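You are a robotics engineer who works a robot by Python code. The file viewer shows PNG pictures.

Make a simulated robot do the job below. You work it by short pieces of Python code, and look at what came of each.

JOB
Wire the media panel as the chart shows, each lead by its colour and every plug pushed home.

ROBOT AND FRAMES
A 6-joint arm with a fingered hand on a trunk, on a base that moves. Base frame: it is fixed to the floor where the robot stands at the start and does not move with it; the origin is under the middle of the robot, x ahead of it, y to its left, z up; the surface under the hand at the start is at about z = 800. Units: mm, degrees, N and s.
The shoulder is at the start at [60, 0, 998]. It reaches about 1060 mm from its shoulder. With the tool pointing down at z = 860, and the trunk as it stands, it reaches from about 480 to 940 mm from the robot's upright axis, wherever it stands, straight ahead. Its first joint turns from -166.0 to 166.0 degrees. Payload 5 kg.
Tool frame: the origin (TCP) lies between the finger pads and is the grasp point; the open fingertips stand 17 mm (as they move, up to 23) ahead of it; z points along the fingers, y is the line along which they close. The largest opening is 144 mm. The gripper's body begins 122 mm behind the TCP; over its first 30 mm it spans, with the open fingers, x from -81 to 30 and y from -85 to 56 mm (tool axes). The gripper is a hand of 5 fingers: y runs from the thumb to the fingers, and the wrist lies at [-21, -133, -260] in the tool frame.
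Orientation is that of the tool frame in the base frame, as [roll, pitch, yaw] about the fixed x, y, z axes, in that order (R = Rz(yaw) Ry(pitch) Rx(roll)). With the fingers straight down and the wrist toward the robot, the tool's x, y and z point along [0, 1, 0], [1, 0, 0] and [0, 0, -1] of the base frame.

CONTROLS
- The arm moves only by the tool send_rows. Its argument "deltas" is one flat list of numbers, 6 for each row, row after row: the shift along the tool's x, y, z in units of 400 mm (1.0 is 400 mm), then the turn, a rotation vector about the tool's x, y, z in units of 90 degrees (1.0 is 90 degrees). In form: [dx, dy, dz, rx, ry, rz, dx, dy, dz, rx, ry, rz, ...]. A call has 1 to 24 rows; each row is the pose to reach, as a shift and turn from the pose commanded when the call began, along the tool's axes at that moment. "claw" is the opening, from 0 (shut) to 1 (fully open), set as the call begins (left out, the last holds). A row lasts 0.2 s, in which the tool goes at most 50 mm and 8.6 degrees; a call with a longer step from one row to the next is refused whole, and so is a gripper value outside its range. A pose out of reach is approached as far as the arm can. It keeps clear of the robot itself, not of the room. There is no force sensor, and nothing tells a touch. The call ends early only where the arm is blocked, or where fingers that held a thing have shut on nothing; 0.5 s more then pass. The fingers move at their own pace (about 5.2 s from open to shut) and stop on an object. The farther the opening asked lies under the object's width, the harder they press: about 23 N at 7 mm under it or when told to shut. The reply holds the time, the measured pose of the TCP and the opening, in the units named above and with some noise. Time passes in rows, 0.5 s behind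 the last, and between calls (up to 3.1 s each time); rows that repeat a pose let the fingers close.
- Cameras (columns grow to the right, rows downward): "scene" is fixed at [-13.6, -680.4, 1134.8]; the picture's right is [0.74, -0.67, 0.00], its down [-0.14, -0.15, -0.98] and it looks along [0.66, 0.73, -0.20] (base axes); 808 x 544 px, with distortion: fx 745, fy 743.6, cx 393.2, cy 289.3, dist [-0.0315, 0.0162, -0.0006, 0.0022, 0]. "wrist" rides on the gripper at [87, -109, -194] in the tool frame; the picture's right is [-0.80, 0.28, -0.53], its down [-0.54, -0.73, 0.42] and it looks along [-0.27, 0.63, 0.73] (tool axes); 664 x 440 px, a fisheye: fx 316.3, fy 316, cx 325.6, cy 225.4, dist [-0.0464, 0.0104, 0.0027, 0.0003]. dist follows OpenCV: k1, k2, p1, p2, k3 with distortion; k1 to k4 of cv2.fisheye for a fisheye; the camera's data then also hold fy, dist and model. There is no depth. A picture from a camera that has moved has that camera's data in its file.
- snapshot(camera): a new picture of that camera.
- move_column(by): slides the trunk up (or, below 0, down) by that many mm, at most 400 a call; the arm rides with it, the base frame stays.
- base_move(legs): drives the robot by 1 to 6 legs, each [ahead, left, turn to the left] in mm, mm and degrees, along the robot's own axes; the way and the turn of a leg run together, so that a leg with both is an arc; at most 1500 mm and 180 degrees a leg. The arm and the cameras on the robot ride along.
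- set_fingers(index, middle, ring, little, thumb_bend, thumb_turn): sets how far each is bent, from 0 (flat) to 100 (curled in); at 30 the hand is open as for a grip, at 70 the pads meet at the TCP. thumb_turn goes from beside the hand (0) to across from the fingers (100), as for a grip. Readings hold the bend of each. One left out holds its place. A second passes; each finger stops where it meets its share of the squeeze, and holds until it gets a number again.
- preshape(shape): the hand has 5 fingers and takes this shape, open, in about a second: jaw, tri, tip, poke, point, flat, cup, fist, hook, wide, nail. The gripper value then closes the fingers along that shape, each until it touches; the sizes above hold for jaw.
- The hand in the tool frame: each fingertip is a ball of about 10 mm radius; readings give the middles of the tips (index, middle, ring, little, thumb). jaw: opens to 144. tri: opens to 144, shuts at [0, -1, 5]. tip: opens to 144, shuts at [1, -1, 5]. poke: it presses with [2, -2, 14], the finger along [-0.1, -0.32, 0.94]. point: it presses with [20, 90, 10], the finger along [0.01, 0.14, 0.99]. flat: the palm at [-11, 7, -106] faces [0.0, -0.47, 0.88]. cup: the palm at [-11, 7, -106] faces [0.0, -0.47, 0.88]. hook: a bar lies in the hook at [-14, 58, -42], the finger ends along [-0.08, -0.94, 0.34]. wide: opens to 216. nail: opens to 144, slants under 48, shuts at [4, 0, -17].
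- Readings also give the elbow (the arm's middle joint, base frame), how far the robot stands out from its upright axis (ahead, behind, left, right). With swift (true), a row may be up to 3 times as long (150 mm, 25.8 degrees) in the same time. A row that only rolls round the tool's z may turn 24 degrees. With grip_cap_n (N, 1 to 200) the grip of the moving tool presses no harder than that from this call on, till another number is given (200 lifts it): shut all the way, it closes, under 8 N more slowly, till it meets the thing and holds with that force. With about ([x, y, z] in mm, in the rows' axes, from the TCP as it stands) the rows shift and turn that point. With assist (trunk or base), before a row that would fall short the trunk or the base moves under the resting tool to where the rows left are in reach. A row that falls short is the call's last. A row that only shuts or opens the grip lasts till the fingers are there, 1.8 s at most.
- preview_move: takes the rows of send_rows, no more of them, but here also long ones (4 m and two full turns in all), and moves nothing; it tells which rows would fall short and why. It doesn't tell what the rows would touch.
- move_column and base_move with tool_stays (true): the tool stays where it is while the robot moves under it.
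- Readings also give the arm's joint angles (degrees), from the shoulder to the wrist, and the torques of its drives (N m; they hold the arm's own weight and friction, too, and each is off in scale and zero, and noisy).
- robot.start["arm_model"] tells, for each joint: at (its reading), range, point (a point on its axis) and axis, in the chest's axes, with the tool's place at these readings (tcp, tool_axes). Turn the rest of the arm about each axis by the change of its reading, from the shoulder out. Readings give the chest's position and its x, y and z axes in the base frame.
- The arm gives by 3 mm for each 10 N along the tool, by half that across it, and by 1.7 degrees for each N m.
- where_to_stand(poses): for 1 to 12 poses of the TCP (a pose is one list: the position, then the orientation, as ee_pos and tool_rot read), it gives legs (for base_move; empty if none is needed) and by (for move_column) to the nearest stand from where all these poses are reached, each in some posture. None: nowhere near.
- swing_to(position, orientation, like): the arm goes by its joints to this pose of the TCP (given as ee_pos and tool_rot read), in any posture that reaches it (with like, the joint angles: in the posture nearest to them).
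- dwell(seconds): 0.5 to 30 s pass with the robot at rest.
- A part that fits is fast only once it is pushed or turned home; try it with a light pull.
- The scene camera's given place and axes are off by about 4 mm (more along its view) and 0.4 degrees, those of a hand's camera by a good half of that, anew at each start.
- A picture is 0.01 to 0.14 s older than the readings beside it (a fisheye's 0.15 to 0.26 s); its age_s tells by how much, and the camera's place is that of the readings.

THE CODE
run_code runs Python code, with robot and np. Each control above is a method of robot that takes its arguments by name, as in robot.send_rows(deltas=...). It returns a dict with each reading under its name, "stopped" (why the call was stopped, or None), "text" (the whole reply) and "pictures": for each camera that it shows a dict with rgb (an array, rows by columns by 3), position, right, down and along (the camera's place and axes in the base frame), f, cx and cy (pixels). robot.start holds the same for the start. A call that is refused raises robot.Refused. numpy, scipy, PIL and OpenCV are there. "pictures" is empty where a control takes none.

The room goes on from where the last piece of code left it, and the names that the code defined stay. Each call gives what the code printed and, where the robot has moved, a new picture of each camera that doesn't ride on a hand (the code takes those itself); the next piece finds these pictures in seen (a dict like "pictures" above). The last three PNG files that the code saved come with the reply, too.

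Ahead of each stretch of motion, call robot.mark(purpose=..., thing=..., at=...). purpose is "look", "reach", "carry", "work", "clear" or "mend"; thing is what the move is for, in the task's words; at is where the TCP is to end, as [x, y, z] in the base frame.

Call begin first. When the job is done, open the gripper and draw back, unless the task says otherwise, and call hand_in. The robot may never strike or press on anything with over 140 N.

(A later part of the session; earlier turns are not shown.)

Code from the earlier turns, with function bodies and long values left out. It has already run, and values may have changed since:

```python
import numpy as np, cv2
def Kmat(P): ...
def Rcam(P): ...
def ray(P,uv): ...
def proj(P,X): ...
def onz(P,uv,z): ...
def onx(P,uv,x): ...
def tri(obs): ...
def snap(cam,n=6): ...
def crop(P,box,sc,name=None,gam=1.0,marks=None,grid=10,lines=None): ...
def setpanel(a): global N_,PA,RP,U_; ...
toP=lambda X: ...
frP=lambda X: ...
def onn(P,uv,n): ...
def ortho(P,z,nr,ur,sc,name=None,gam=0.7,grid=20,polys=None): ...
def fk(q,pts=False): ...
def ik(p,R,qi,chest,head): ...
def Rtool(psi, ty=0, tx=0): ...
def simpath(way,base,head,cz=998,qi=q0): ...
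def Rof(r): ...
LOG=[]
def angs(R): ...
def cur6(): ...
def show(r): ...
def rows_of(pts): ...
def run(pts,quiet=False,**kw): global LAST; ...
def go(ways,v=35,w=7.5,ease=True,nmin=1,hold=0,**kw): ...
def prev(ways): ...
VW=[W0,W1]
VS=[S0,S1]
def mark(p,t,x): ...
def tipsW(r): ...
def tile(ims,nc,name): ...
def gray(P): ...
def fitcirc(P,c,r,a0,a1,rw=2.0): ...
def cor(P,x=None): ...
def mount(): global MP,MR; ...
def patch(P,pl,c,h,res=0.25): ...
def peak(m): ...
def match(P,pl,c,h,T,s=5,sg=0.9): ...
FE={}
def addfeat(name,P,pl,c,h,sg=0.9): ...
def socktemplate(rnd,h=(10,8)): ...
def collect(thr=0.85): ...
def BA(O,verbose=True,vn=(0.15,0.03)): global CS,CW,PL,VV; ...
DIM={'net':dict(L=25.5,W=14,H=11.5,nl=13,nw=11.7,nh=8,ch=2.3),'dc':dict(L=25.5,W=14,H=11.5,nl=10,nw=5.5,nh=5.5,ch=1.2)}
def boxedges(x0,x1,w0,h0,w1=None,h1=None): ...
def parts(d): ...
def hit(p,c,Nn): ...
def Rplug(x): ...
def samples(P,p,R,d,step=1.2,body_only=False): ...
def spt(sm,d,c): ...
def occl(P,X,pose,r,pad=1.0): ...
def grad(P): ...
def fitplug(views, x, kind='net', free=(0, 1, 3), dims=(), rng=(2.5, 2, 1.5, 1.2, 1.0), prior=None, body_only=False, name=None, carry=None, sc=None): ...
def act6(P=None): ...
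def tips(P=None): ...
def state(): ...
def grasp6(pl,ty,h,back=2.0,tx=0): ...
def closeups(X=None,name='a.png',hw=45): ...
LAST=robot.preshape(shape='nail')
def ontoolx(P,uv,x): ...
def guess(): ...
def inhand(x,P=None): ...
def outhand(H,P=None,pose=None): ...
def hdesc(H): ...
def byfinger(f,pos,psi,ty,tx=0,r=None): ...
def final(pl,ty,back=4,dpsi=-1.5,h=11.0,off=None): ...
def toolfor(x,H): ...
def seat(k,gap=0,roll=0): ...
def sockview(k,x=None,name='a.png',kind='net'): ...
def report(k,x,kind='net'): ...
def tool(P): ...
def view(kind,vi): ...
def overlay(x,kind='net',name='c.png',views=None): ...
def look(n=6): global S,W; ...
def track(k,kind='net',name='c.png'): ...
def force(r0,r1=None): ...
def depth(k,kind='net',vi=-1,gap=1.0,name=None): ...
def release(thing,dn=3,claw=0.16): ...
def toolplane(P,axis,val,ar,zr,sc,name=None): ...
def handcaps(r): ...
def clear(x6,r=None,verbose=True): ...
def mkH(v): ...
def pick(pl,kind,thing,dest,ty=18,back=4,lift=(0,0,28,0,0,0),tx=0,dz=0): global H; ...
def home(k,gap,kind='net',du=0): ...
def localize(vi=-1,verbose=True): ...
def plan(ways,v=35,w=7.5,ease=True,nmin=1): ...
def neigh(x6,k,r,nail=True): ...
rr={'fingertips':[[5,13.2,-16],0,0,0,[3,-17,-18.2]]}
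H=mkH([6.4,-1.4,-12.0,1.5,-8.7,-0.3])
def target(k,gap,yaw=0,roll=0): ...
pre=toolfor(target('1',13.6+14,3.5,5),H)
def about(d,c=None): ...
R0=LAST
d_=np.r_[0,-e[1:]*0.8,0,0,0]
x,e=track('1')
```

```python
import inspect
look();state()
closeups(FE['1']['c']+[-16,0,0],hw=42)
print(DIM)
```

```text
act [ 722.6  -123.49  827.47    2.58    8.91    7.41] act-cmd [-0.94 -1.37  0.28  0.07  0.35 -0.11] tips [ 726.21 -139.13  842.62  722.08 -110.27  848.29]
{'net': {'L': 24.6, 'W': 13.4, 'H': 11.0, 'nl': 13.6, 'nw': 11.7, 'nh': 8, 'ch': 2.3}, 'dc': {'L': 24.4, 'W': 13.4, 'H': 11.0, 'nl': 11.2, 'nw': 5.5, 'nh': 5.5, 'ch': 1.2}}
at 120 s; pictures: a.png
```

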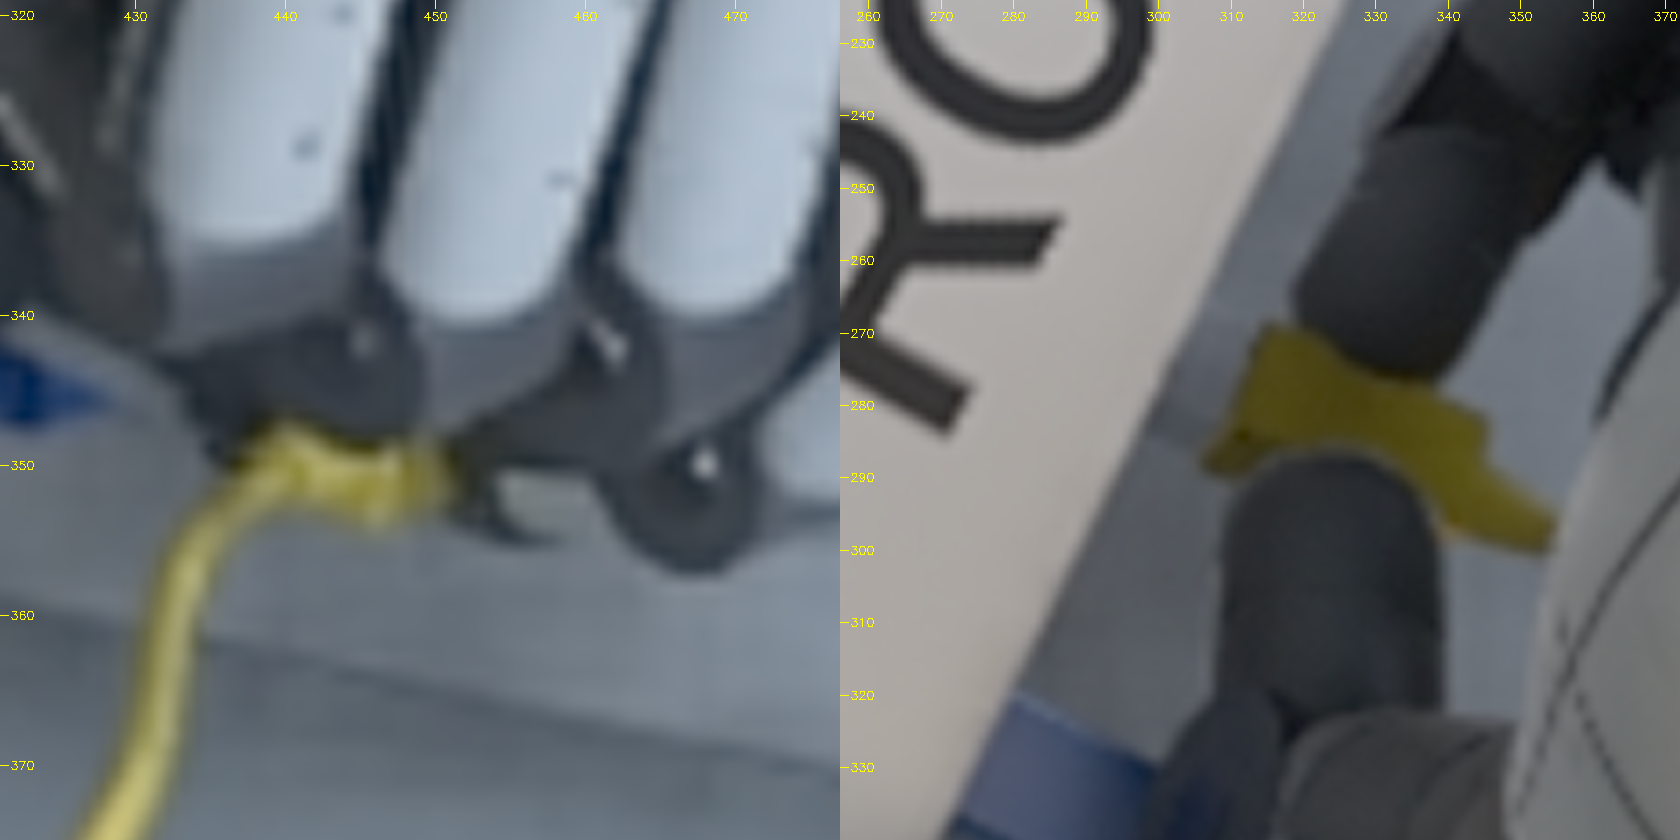

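```python
Ht=mkH([2.4,-1.4,-12.0,1.5,-8.7,-0.3])
x,d=fitplug([view('w',-1)],outhand(Ht),'net',free=range(6),prior=[3,2,.5,3,1.5,3],rng=(3,2.5,2,1.5,1.2,1.0));print(hdesc(inhand(x)));report('1',x,'net');overlay(x,'net','b.png')
x2,d=fitplug([view('w',-1),view('s',-1)],x,'net',free=range(6),prior=[3,2,2,3,5,3],rng=(2,1.5,1.2,1.0));print(hdesc(inhand(x2)));report('1',x2,'net');overlay(x2,'net','c.png')
sockview('1')
for c,r in LOG[-6:]: print(c, r['opening'] if 'opening' in r else list(r.keys()))
force(R0)
```

```text
fit [ 722.85 -123.96  839.88    4.36   -0.05    6.99] {} sd [0.23 0.24 0.5  0.82 1.58 2.15] n [30] rms 0.8
[  2.14  -1.12 -12.18   1.78  -9.18  -0.14]
plug [ 722.85 -123.96  839.88    4.36   -0.05    6.99] tip - socket [ 2.08 -0.15  0.13] centre - seat [-11.35  -2.12   0.15]
fit [ 723.31 -123.38  841.25    3.13   -3.18    6.29] {} sd [0.2  0.18 0.38 1.09 2.55 1.96] n [33, 26] rms 0.75
[  2.82  -1.85 -13.38   0.14 -12.13  -1.11]
plug [ 723.31 -123.38  841.25    3.13   -3.18    6.29] tip - socket [ 2.54 -0.13  0.09] centre - seat [-10.89  -1.54   1.52]
[ 656.88 -203.38  798.3    63.02    9.      0.  ] ['stopped', 'text', 'time', 'ee_pos', 'tool_rot', 'grip_width', 'shape', 'bend', 'fingertips', 'joint angles', 'joint torques', 'elbow', "joints allow a turn about the tool's z of", 'trunk travel left (down, up)', 'robot x, y, heading', 'stands out', 'chest position', 'chest axes']
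[ 656.88 -203.38  798.3    63.02    9.      0.  ] ['stopped', 'text', 'time', 'ee_pos', 'tool_rot', 'grip_width', 'shape', 'bend', 'fingertips', 'joint angles', 'joint torques', 'elbow', "joints allow a turn about the tool's z of", 'trunk travel left (down, up)', 'robot x, y, heading', 'stands out', 'chest position', 'chest axes']
[ 660.88 -197.38  826.3    57.02    9.      0.  ] ['stopped', 'text', 'time', 'ee_pos', 'tool_rot', 'grip_width', 'shape', 'bend', 'fingertips', 'joint angles', 'joint torques', 'elbow', "joints allow a turn about the tool's z of", 'trunk travel left (down, up)', 'robot x, y, heading', 'stands out', 'chest position', 'chest axes']
[ 702.06 -121.75  826.84    2.01    8.56    5.53] ['stopped', 'text', 'time', 'ee_pos', 'tool_rot', 'grip_width', 'shape', 'bend', 'fingertips', 'joint angles', 'joint torques', 'elbow', "joints allow a turn about the tool's z of", 'trunk travel left (down, up)', 'robot x, y, heading', 'stands out', 'chest position', 'chest axes']
[ 715.06 -122.58  826.64    2.51    8.56    6.03] ['stopped', 'text', 'time', 'ee_pos', 'tool_rot', 'grip_width', 'shape', 'bend', 'fingertips', 'joint angles', 'joint torques', 'elbow', "joints allow a turn about the tool's z of", 'trunk travel left (down, up)', 'robot x, y, heading', 'stands out', 'chest position', 'chest axes']
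[ 723.55 -122.12  827.19    2.51    8.56    7.53] ['stopped', 'text', 'time', 'ee_pos', 'tool_rot', 'grip_width', 'shape', 'bend', 'fingertips', 'joint angles', 'joint torques', 'elbow', "joints allow a turn about the tool's z of", 'trunk travel left (down, up)', 'robot x, y, heading', 'stands out', 'chest position', 'chest axes']
force on world (n,u,z) [ 3.04  0.34 -0.77]
at 120 s; pictures: b.png, c.png, a.png
```

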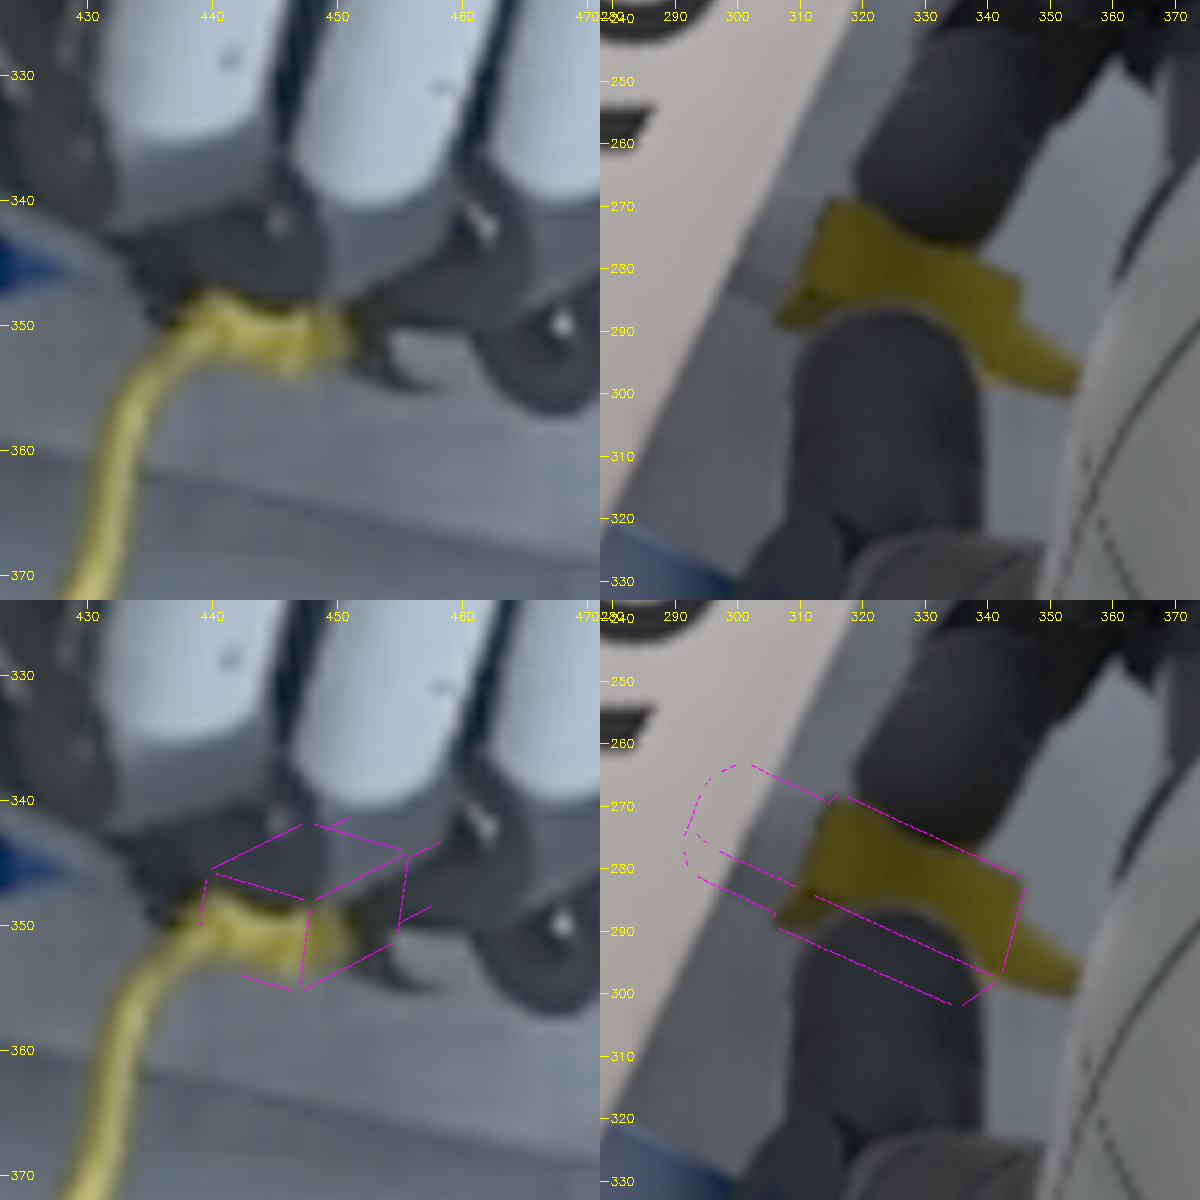

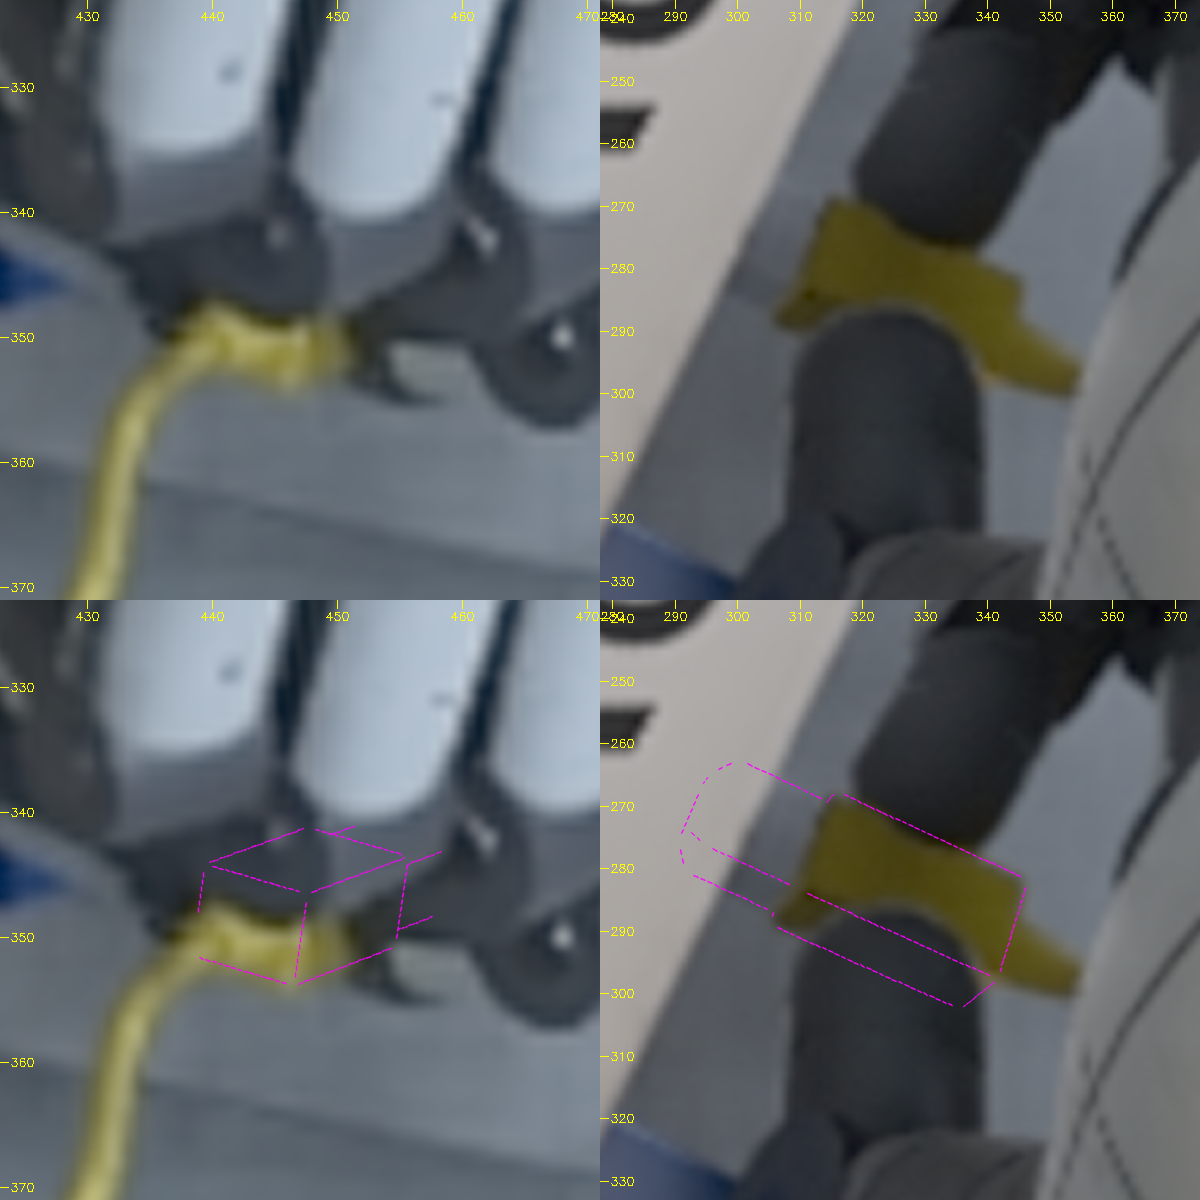

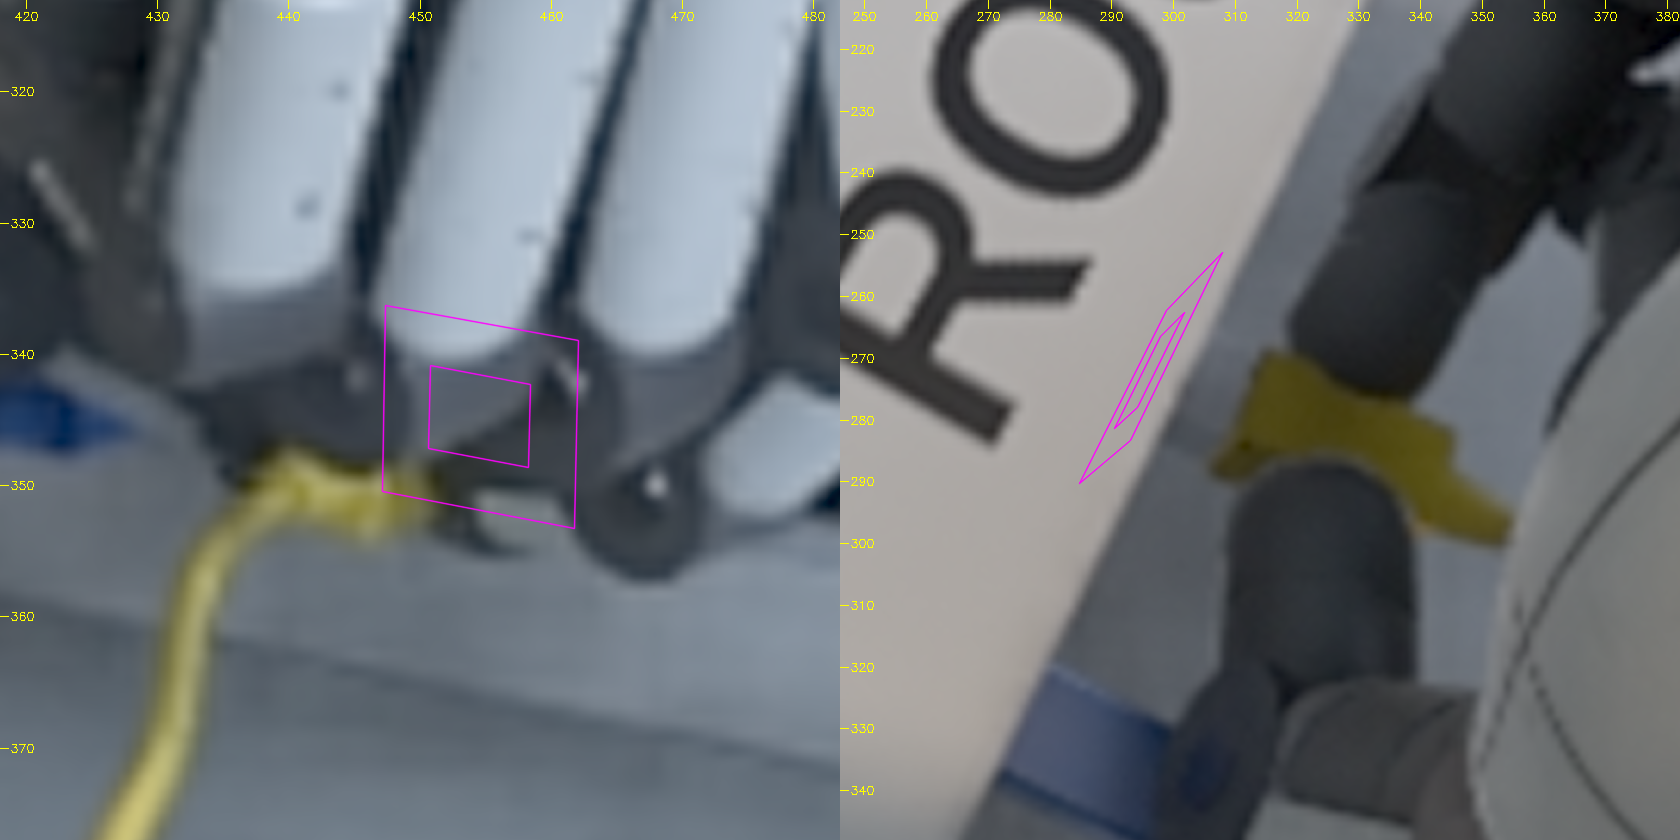

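```python
for c,r in LOG[-22:]: print(np.round(c,1), round(r['time'],1), r['grip_width'], np.round(r['bend'],1) if not isinstance(r['bend'],dict) else r['bend'], np.round(r['fingertips'][0],1), np.round(r['fingertips'][4],1))
ims=[]
for i in (-4,-3,-1):
    ims.append(crop(VW[i],(280,240,360,320),7,None,0.6))
for i in (-4,-3,-1):
    ims.append(crop(VS[i],(420,325,470,375),11.2,None,0.6))
tile(ims,3,'a.png')
print(LAST['text'])
```

```text
[ 703.6 -270.7  807.     1.5   21.     6. ] 82.5 51.6 [ 63.  93.  95.  96.  47. 100.] [  1.6  37.2 -13.1] [  1.7 -36.9 -14.1]
[ 627.6 -278.7  807.3    1.5   21.     6. ] 84.0 51.8 [ 63.  93.  95.  96.  47. 100.] [  0.5  36.2 -12.4] [  1.7 -36.9 -14.1]
[ 681.4 -388.4  809.7  -47.2   18.     0. ] 86.5 24.2 [ 72.  93.  95.  96.  48. 100.] [  3.8  20.9 -16.6] [  2.6 -22.5 -18.2]
[ 679.6 -389.2  799.   -50.8   18.     0. ] 87.4 24.3 [ 72.  93.  95.  96.  48. 100.] [  3.8  20.9 -16.6] [  2.6 -22.5 -18.2]
[ 679.6 -389.2  799.   -50.8   18.     0. ] 89.5 9.9 [ 74.  99. 100. 100.  51. 100.] [  4.   13.8 -16.2] [  3.1 -16.4 -18.8]
[ 675.6 -399.2  827.   -56.8   18.     0. ] 91.2 9.0 [ 74.  97.  99. 100.  52. 100.] [  4.   13.8 -16.2] [  2.7 -17.9 -17.9]
[ 668. -560.  832.  -64.   18.    0.] 93.9 8.6 [ 74. 100. 100. 100.  52. 100.] [  4.9  13.5 -16.3] [  3.3 -17.1 -17.8]
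[ 662. -688.  835.  -58.   18.    0.] 95.9 8.8 [ 74. 100. 100. 100.  52. 100.] [  4.5  13.6 -16.1] [  3.3 -17.1 -17.8]
[ 705.6 -339.4  828.    -1.8   17.9   -0.9] 100.1 8.4 [ 74. 100. 100. 100.  52. 100.] [  5.6  14.  -15.7] [  3.3 -17.1 -17.8]
[ 718.1 -339.7  828.    -2.8   17.9   -0.9] 101.1 8.4 [ 74. 100. 100. 100.  52. 100.] [  5.6  14.  -15.7] [  3.3 -17.1 -17.8]
[ 727.6 -339.4  828.1   -2.8   17.9   -0.9] 102.4 8.3 [ 74. 100. 100. 100.  52. 100.] [  5.1  12.5 -16.4] [  3.3 -17.1 -17.8]
[ 740.3 -339.1  828.1   -2.8   17.9   -0.9] 103.8 7.9 [ 74. 100. 100. 100.  52. 100.] [  4.3  12.8 -16.7] [  0.7 -16.3 -18. ]
[ 729.8 -339.1  828.1   -2.8   17.9   -0.9] 105.0 6.8 [ 74. 100. 100. 100.  52. 100.] [  5.3  13.1 -16.1] [  4.  -17.3 -18.6]
[ 720.3 -339.1  858.1   -2.8   17.9   -0.9] 106.9 23.9 [ 72.  93.  95.  97.  49. 100.] [  2.8  22.4 -15.9] [  2.7 -23.1 -17.7]
[ 685. -280.  872.   28.   15.   -0.] 108.5 23.9 [ 72.  93.  95.  96.  49. 100.] [  2.8  22.4 -15.9] [  2.7 -23.1 -17.7]
[ 659.2 -204.3  809.6   63.8    9.     0. ] 110.4 23.9 [ 72.  93.  95.  96.  49. 100.] [  2.8  22.4 -15.9] [  2.7 -23.1 -17.7]
[ 656.9 -203.4  798.3   63.     9.     0. ] 111.6 24.1 [ 72.  93.  95.  96.  49. 100.] [  2.8  22.4 -15.9] [  2.7 -23.1 -17.7]
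[ 656.9 -203.4  798.3   63.     9.     0. ] 113.6 9.8 [ 74.  99. 100. 100.  52. 100.] [  3.9  14.3 -16.5] [  2.8 -17.1 -17.9]
[ 660.9 -197.4  826.3   57.     9.     0. ] 115.1 10.0 [ 74.  97.  99. 100.  52. 100.] [  5.8  13.7 -17. ] [  3.  -17.7 -18.7]
[ 702.1 -121.8  826.8    2.     8.6    5.5] 117.6 8.7 [ 74. 100. 100. 100.  52. 100.] [  3.7  12.  -15.6] [  2.8 -16.7 -17.8]
[ 715.1 -122.6  826.6    2.5    8.6    6. ] 118.8 8.7 [ 74. 100. 100. 100.  52. 100.] [  4.5  13.9 -16.2] [  2.8 -16.7 -17.8]
[ 723.5 -122.1  827.2    2.5    8.6    7.5] 120.1 9.1 [ 74. 100. 100. 100.  52. 100.] [  5.5  13.7 -16.4] [  3.  -15.8 -18.7]
time: 120.1
ee_pos: [731.5, 32.9, 827.7]
tool_rot: [-172.6, -8.8, 13.7]
grip_width: 9.1
shape: nail
bend: [74.0, 100.0, 100.0, 100.0, 52.0, 100.0]
fingertips: [[5.5, 13.7, -16.4], [-12.3, -3.5, -83.0], [-36.3, -5.6, -92.4], [-53.2, -7.1, -100.4], [3.0, -15.8, -18.7]]
joint angles: [-29.3, 17.0, 0.0, 94.4, -57.2, 85.5, 94.3]
joint torques: [0.49, -25.01, 0.3, -14.0, -2.03, -1.34, 0.17]
elbow: [297.8, -79.7, 1208.8]
joints allow a turn about the tool's z of: [130.0, -70.0]
trunk travel left (down, up): [-292.0, 298.0]
robot x, y, heading: [117.3, -150.2, -0.1]
stands out: [658.0, 319.0, 329.0, 319.0]
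chest position: [117.8, -148.3, 882.6]
chest axes: [[1.0, -0.0015, -0.0007], [0.0015, 1.0, -0.001], [0.0007, 0.001, 1.0]]
at 120 s; pictures: a.png
```

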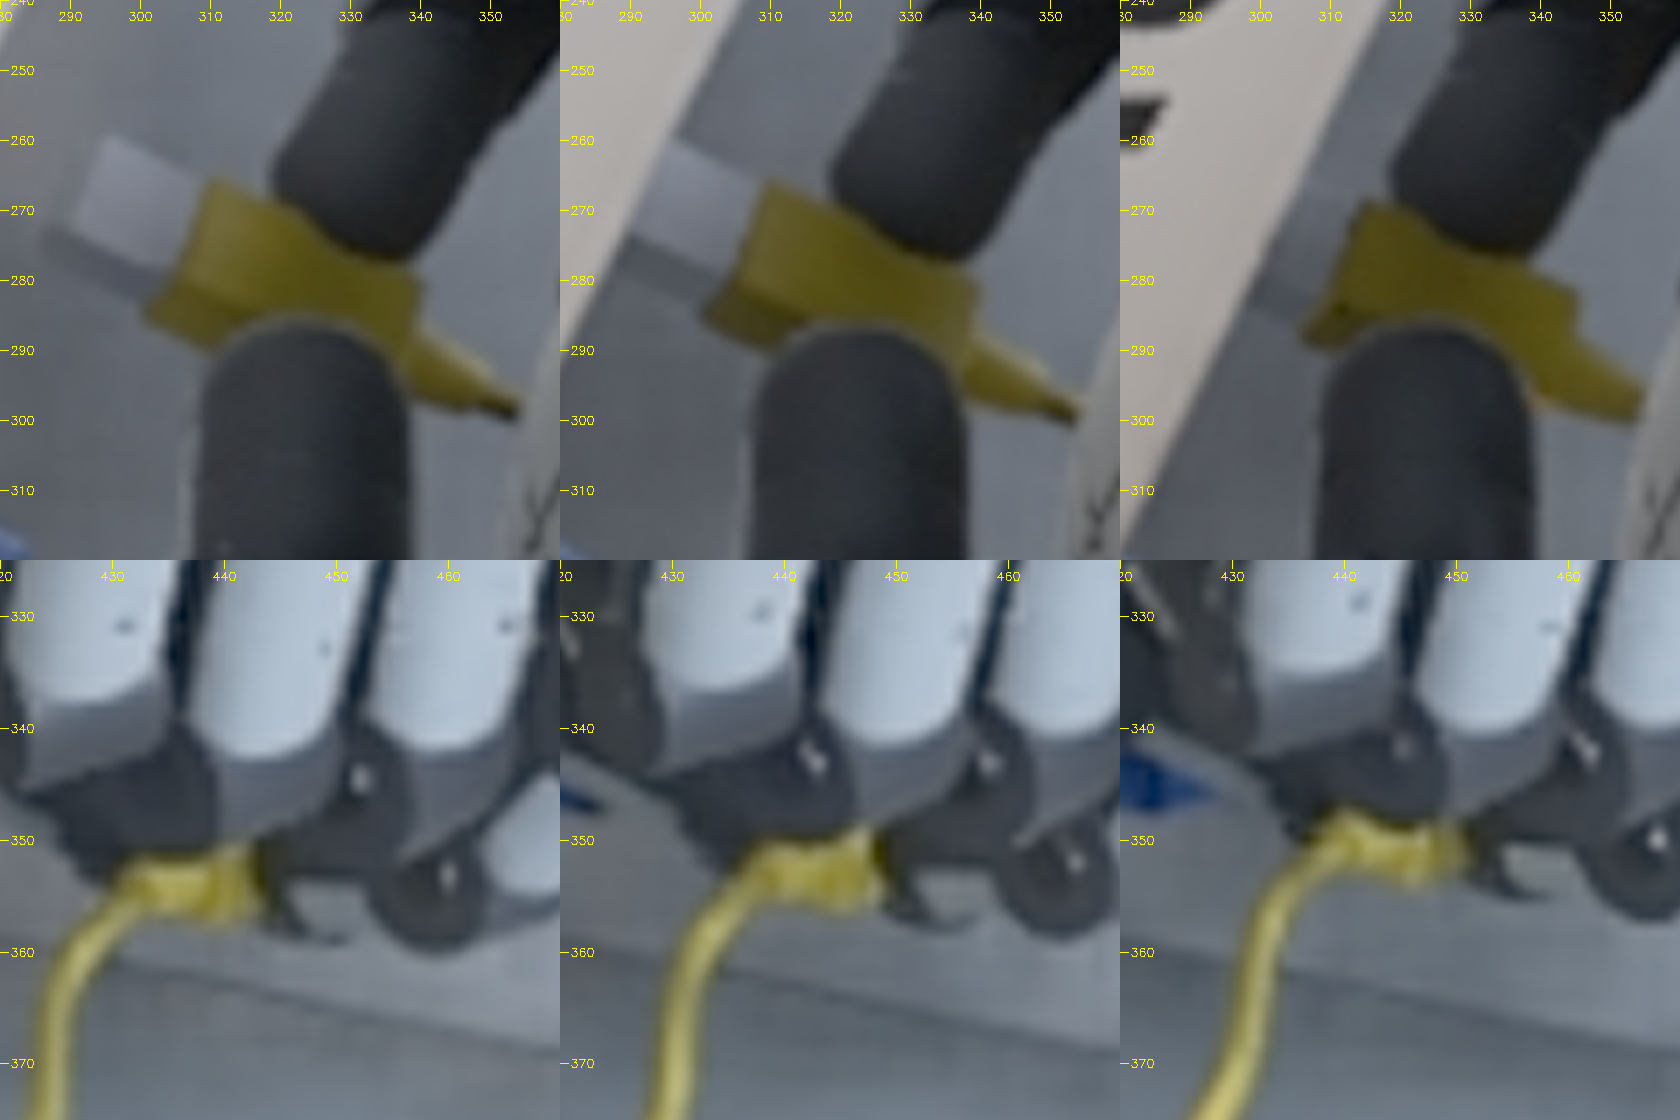

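```python
look(20)
for i in (-5,-4,-3,-1): 
    P=VW[i];print(i,act6(P),act6(P)-np.r_[toP(P['cmd'][0]),angs(P['cmd'][1])])
for r0 in (0,3,7):
  for p0 in (-6,0):
    x0=np.array([723.1,-123.5,840.6,3.5,p0,r0])
    x2,d=fitplug([view('w',-1),view('s',-1)],x0,'net',free=range(6),prior=[3,2,1.5,5,8,10],rng=(1.5,1.2,1.0,1.0,.8));report('1',x2,'net')
ims=[]
from PIL import Image
for i in (-4,-1):
    a=VW[i]['rgb'][255:305,290:360].astype(float)
    g=a[...,0]+a[...,1];lo,hi=(50,130) if i==-4 else (50,110)
    g=cv2.resize(g,None,fx=12,fy=12,interpolation=cv2.INTER_CUBIC);print(np.percentile(g,[5,25,50,75,95]))
    y=cv2.resize(a[...,0]+a[...,1]-2*a[...,2],None,fx=12,fy=12,interpolation=cv2.INTER_CUBIC)
    lo,hi=np.percentile(g[y>25],[1,99])
    ims.append(np.vstack([np.clip((g-lo)/(hi-lo),0,1),np.clip((y+20)/(y.max()+20),0,1)]))
Image.fromarray((np.hstack(ims)*255).astype('uint8')).save('a.png')
```

```text
-5 [ 702.41 -122.33  826.97    2.09    8.4     5.67] [ 0.34 -0.58  0.14  0.08 -0.16  0.15]
-4 [ 715.33 -123.96  826.08    2.69    8.76    5.82] [ 0.27 -1.38 -0.56  0.18  0.2  -0.2 ]
-3 [ 722.6  -123.49  827.47    2.58    8.91    7.41] [-0.94 -1.37  0.28  0.07  0.35 -0.11]
-1 [ 722.6  -123.49  827.47    2.58    8.91    7.41] [-0.94 -1.37  0.28  0.07  0.35 -0.11]
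fit [ 723.26 -123.65  840.64    3.14   -6.48    0.32] {} sd [0.2  0.17 0.34 0.96 2.15 2.08] n [25, 27] rms 0.67
plug [ 723.26 -123.65  840.64    3.14   -6.48    0.32] tip - socket [ 2.36 -0.39 -2.02] centre - seat [-10.94  -1.81   0.9 ]
fit [ 723.19 -123.56  840.86    3.36   -4.9     1.73] {} sd [0.19 0.17 0.35 1.01 2.34 2.5 ] n [29, 27] rms 0.69
plug [ 723.19 -123.56  840.86    3.36   -4.9     1.73] tip - socket [ 2.35 -0.2  -1.09] centre - seat [-11.01  -1.71   1.13]
fit [ 723.25 -123.62  840.66    3.23   -6.14    0.87] {} sd [0.21 0.17 0.34 0.97 2.18 2.12] n [25, 27] rms 0.66
plug [ 723.25 -123.62  840.66    3.23   -6.14    0.87] tip - socket [ 2.36 -0.33 -1.85] centre - seat [-10.95  -1.78   0.93]
fit [ 723.18 -123.56  840.85    3.33   -5.03    1.62] {} sd [0.19 0.17 0.35 1.01 2.32 2.53] n [28, 27] rms 0.67
plug [ 723.18 -123.56  840.85    3.33   -5.03    1.62] tip - socket [ 2.34 -0.21 -1.15] centre - seat [-11.02  -1.71   1.12]
fit [ 723.27 -123.6   840.69    3.27   -5.9     1.27] {} sd [0.2  0.17 0.34 0.94 2.16 2.25] n [26, 27] rms 0.65
plug [ 723.27 -123.6   840.69    3.27   -5.9     1.27] tip - socket [ 2.39 -0.29 -1.7 ] centre - seat [-10.93  -1.76   0.96]
fit [ 723.23 -123.51  841.      3.14   -4.11    3.77] {} sd [0.2  0.17 0.36 1.05 2.46 2.53] n [29, 27] rms 0.74
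plug [ 723.23 -123.51  841.      3.14   -4.11    3.77] tip - socket [ 2.42 -0.25 -0.59] centre - seat [-10.97  -1.66   1.27]
[ 18.19  37.93  86.85 129.87 158.16]
[ 16.85  32.65  83.91 138.36 258.82]
at 120 s; pictures: a.png
```

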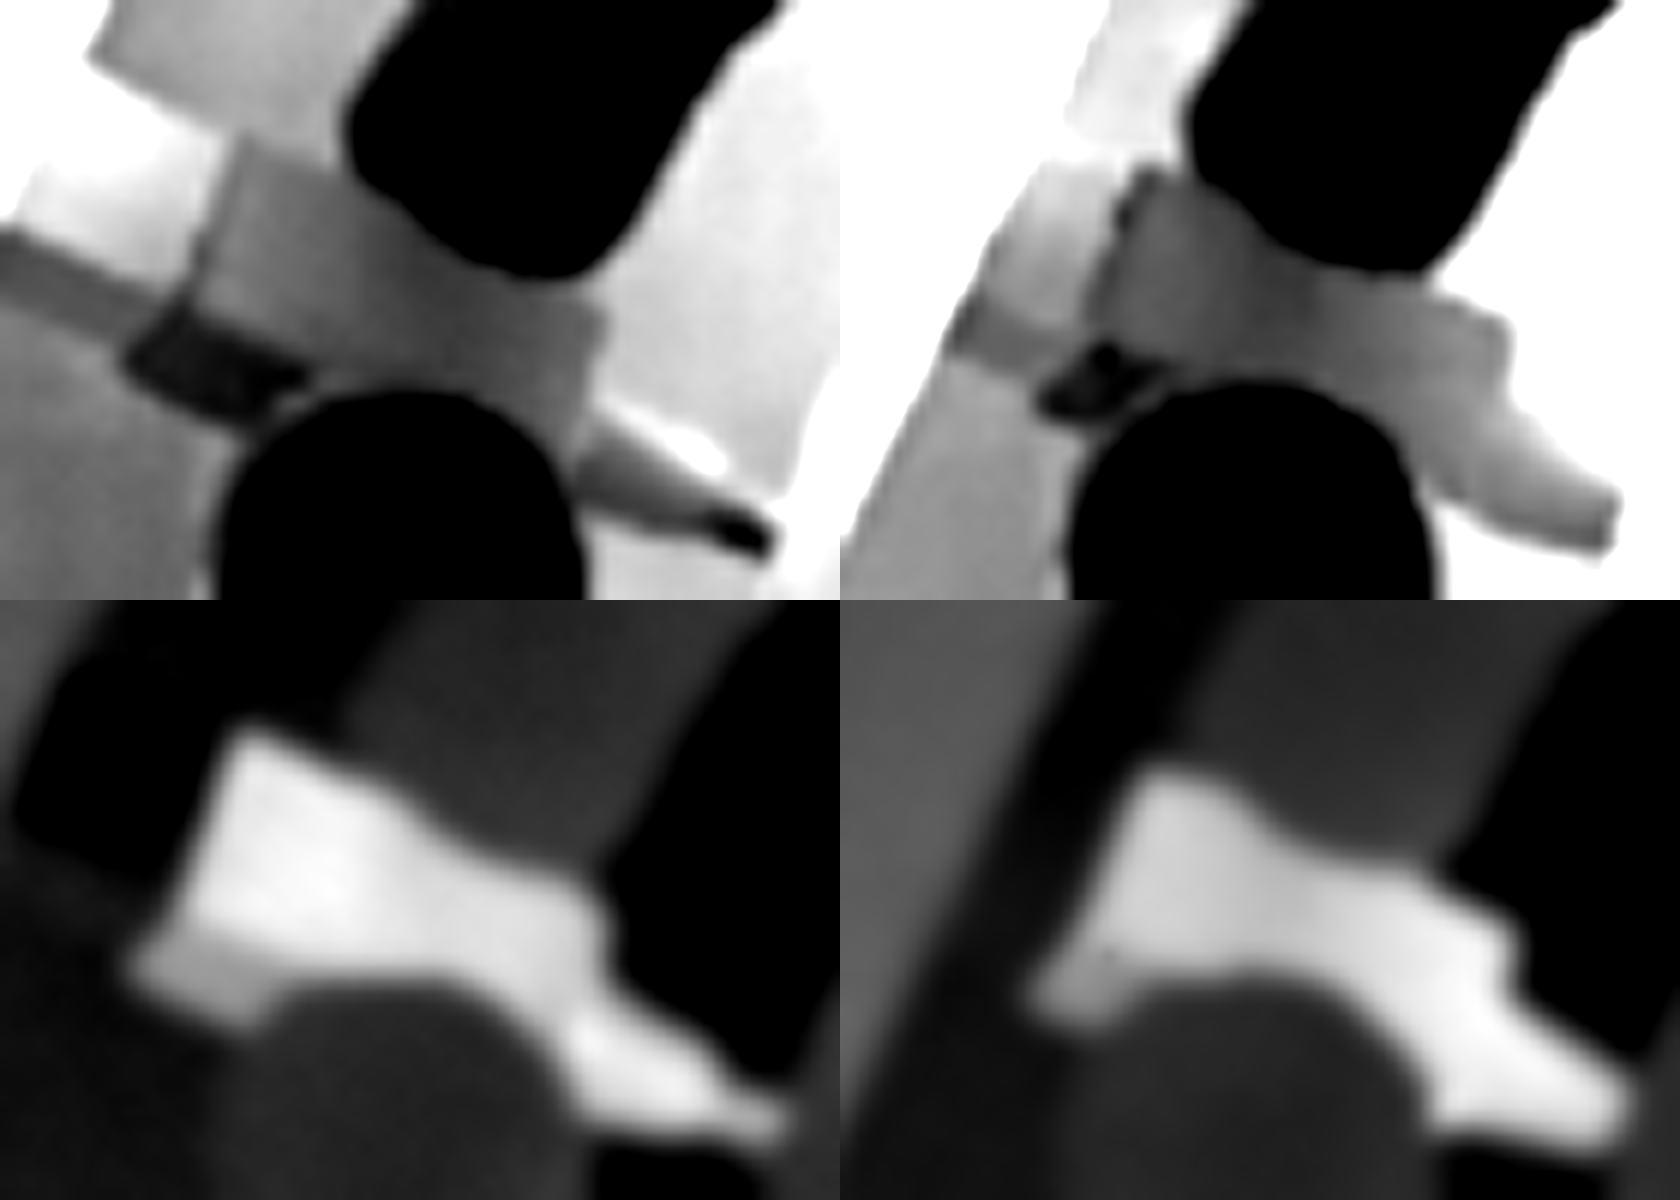

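```python
H=inhand(np.array([723.2,-123.56,840.86,3.3,-4.9,1.7]));print(hdesc(H))
c=cur6()+[4,1.1,-1.1,0,0,0]
mark('work','yellow plug into ROUTER 1',c)
go([c],v=2.5,claw=0,grip_cap_n=20);look();state();force(R0)
def refit(k,x0,kind='net',name='c.png'):
    x,d=fitplug([view('w',-1)],x0,kind,free=(0,1,3),prior=[5,1.5,.3,2,.7,1],body_only=True,rng=(4,3,2,1.5,1))
    x,d=fitplug([view('w',-1),view('s',-1)],x,kind,free=range(6),prior=[3,2,1.5,5,6,6],rng=(1.5,1.2,1.0,1.0,.8),body_only=kind=='dc');report(k,x,kind);print('inhand',hdesc(inhand(x)));overlay(x,kind,name);return x
x=refit('1',outhand(H)+[-1,0,0,0,0,0]);print(neigh(act6(),'IN',LAST))
```

```text
[  2.64  -1.63 -13.03   0.08 -13.86  -5.72]
stopped None t 121.4 meas [ 723.69 -123.06  827.8 ] [2.46 8.97 7.31] cmd [ 727.55 -121.02  826.09    2.51    8.56    7.53] w 8.5
  idx [5.5, 13.7, -16.4] thumb [2.3, -16.3, -18.1] q [-29.4, 17.4, 0.0, 94.0, -57.2, 85.5, 94.4] tau [-0.39, -24.67, 0.06, -16.39, -2.4, -3.51, 0.48] cz 883.1
act [ 723.22 -122.76  827.42    2.44    8.94    7.51] act-cmd [-4.33 -1.74  1.32 -0.07  0.38 -0.02] tips [ 726.77 -138.44  842.54  722.09 -109.02  847.63]
force on world (n,u,z) [12.6   2.6  -3.05]
fit [ 723.22 -123.08  840.8     2.05   -4.86    1.8 ] {} sd [0.13 0.1  0.58] n [20] rms 0.73
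fit [ 723.25 -123.15  840.81    2.59   -1.09    6.53] {} sd [0.18 0.15 0.31 0.99 2.29 2.23] n [29, 24] rms 0.67
plug [ 723.25 -123.15  840.81    2.59   -1.09    6.53] tip - socket [ 2.52 -0.14  0.58] centre - seat [-10.94  -1.31   1.07]
inhand [  2.09  -1.36 -13.16   0.01 -10.04  -0.98]
[0.68 2.88 6.63]
at 121 s; pictures: scene, c.png
```

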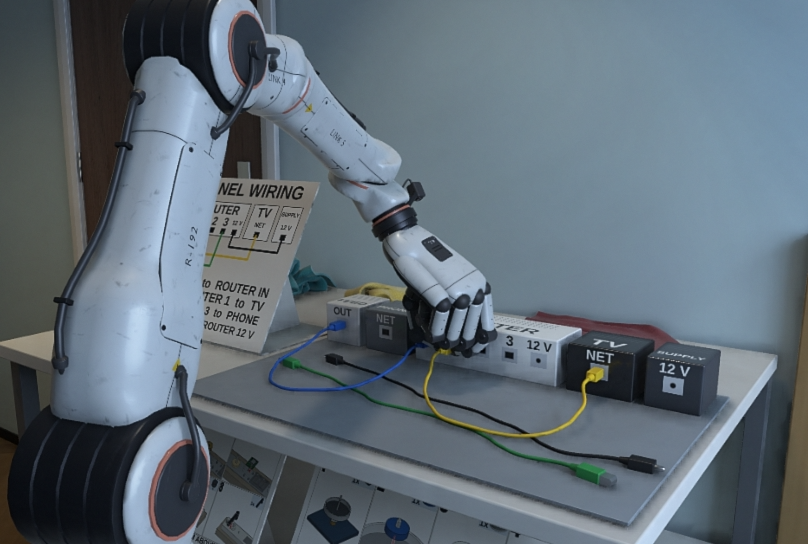

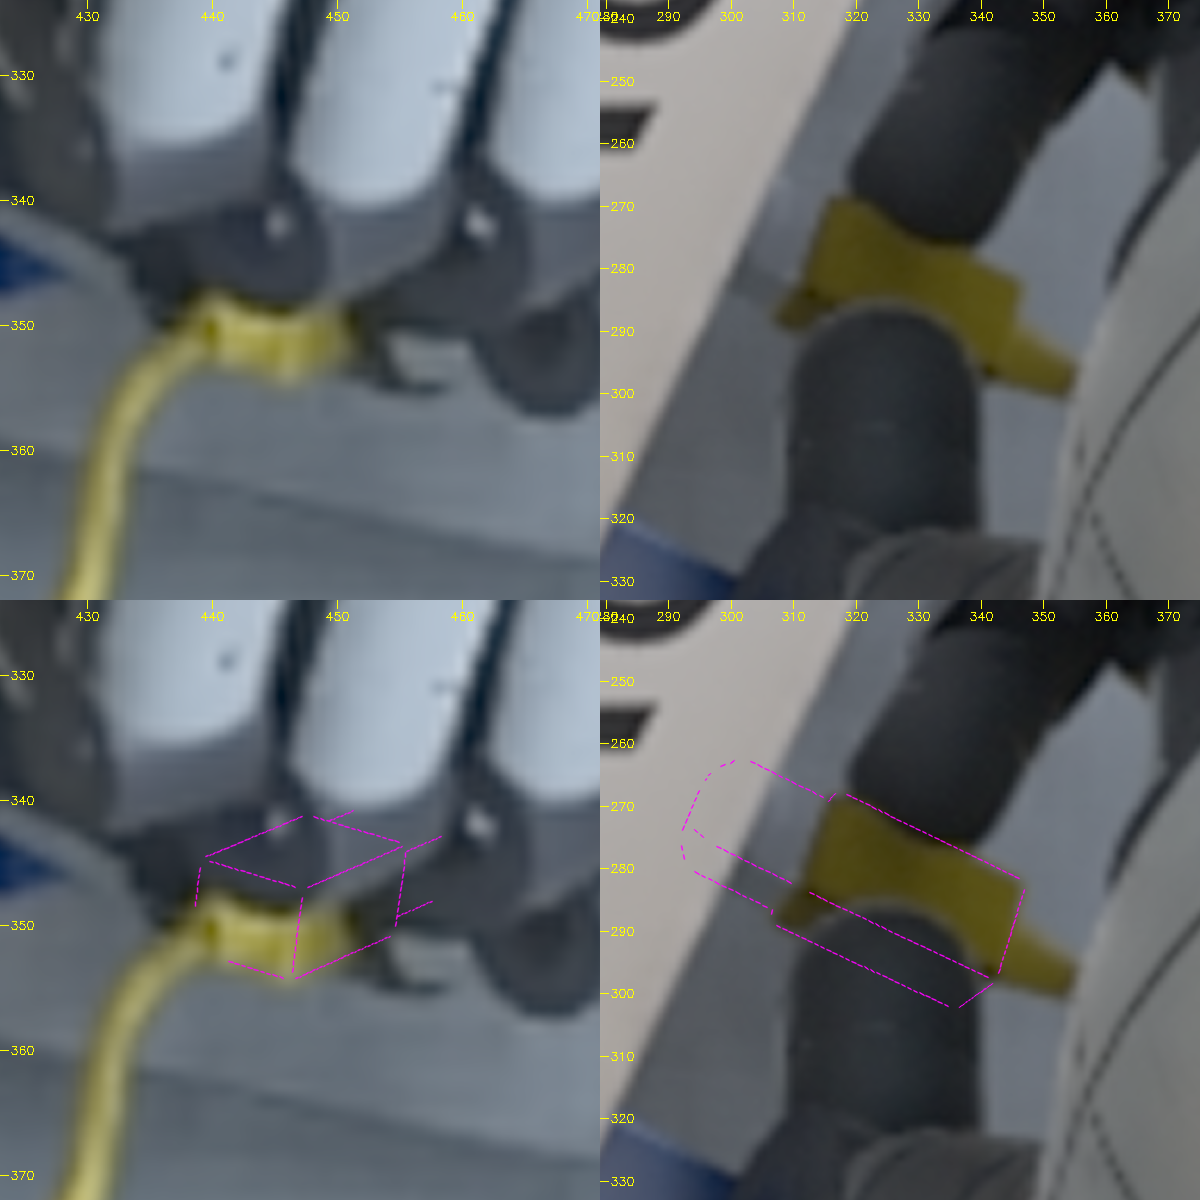

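```python
ims=[];sel=[]
for i,P in enumerate(VW):
    try: a=act6(P)
    except Exception as e: continue
    if 'r' in P and P['r'].get('grip_width',99)<12: print(i,np.round(a,1),P['r']['grip_width'])
    if 'r' in P and P['r'].get('grip_width',99)<12 and 695<a[0]<712 and abs(a[3])<8: sel.append(i)
print(sel)
tile([crop(VW[i],(275,245,360,310),9,None,0.6) for i in sel[:4]],2,'a.png')
ims=[]
for k in ('IN','1','2','3','12V','TV'):
    P=view('s',0);c=np.round(proj(P,frP(FE[k]['c'])));ims.append(crop(P,(*(c-16),*(c+16)),17,None,0.6))
tile(ims,3,'b.png')
```

```text
8 [ 683.1 -399.4  841.9  -89.8   19.9   -0.9] 0.0
12 [ 659.7 -442.7  799.9  -90.8   15.     0.4] 11.2
13 [ 639.1 -447.4  824.   -87.7   15.1    0.3] 10.1
14 [ 577.5 -465.8  803.2  -84.2   15.    -0. ] 9.1
19 [ 659.  -400.4  799.4  -97.5   18.     0.1] 9.5
20 [ 658.1 -409.4  828.6  -95.6   17.7    0.1] 9.0
21 [ 662.1 -513.2  830.3  -93.8   17.9    0.2] 8.1
22 [ 648.2 -301.2  859.1  -12.    17.9    0. ] 7.4
23 [703.8 -82.3 827.3  -4.2  17.7  -1.3] 7.4
24 [719.  -81.5 828.4  -3.7  17.7  -1.4] 7.4
25 [726.7 -81.1 828.2  -3.7  17.8  -1.4] 8.5
26 [734.1 -80.7 828.   -3.9  17.8  -1.4] 8.0
27 [736.5 -80.6 828.2  -3.8  17.9  -1.3] 7.9
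28 [734.2 -81.  827.7  -3.2  17.9  -1.5] 7.5
31 [700.2  23.3 800.1  14.1  19.2   2. ] 11.3
32 [692.3  31.2 826.8  11.5  21.    2.2] 9.6
33 [706.7  88.2 826.2   0.   27.5   2.8] 8.9
34 [719.5  89.4 826.3  -1.4  27.3   2.3] 8.3
35 [728.5  91.3 827.2  -1.5  27.6   2.4] 8.7
36 [737.1  90.4 825.8  -1.6  27.7   2.3] 9.6
37 [734.6  90.2 826.   -1.3  27.5   2.2] 8.7
44 [ 680.4 -391.6  799.6  -50.6   17.9    0.1] 9.9
45 [ 676.8 -400.1  826.8  -56.9   17.9   -0. ] 9.0
46 [ 668.3 -561.9  832.   -63.6   18.3   -0.1] 8.6
47 [ 662.3 -690.3  832.9  -58.    17.9    0.1] 8.8
48 [ 705.7 -341.   827.7   -1.6   18.1   -0.6] 8.4
49 [ 718.  -341.6  827.5   -2.5   18.    -0.6] 8.4
50 [ 726.8 -341.4  828.2   -2.4   18.1   -0.5] 8.3
51 [ 735.7 -340.9  828.7   -2.7   18.    -0.6] 7.9
52 [ 732.5 -340.8  828.8   -2.2   18.    -0.6] 6.8
56 [ 657.  -204.4  799.3   63.3    8.9   -0. ] 9.8
57 [ 660.5 -198.5  827.7   57.1    9.1    0. ] 10.0
58 [ 702.4 -122.3  827.     2.1    8.4    5.7] 8.7
59 [ 715.3 -124.   826.1    2.7    8.8    5.8] 8.7
60 [ 722.6 -123.5  827.5    2.6    8.9    7.4] 9.1
61 [ 722.6 -123.5  827.5    2.6    8.9    7.4] 9.1
62 [ 722.6 -123.5  827.5    2.6    8.9    7.4] 9.1
63 [ 723.2 -122.8  827.4    2.4    8.9    7.5] 8.5
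[23, 33, 48, 58]
at 121 s; pictures: a.png, b.png
```

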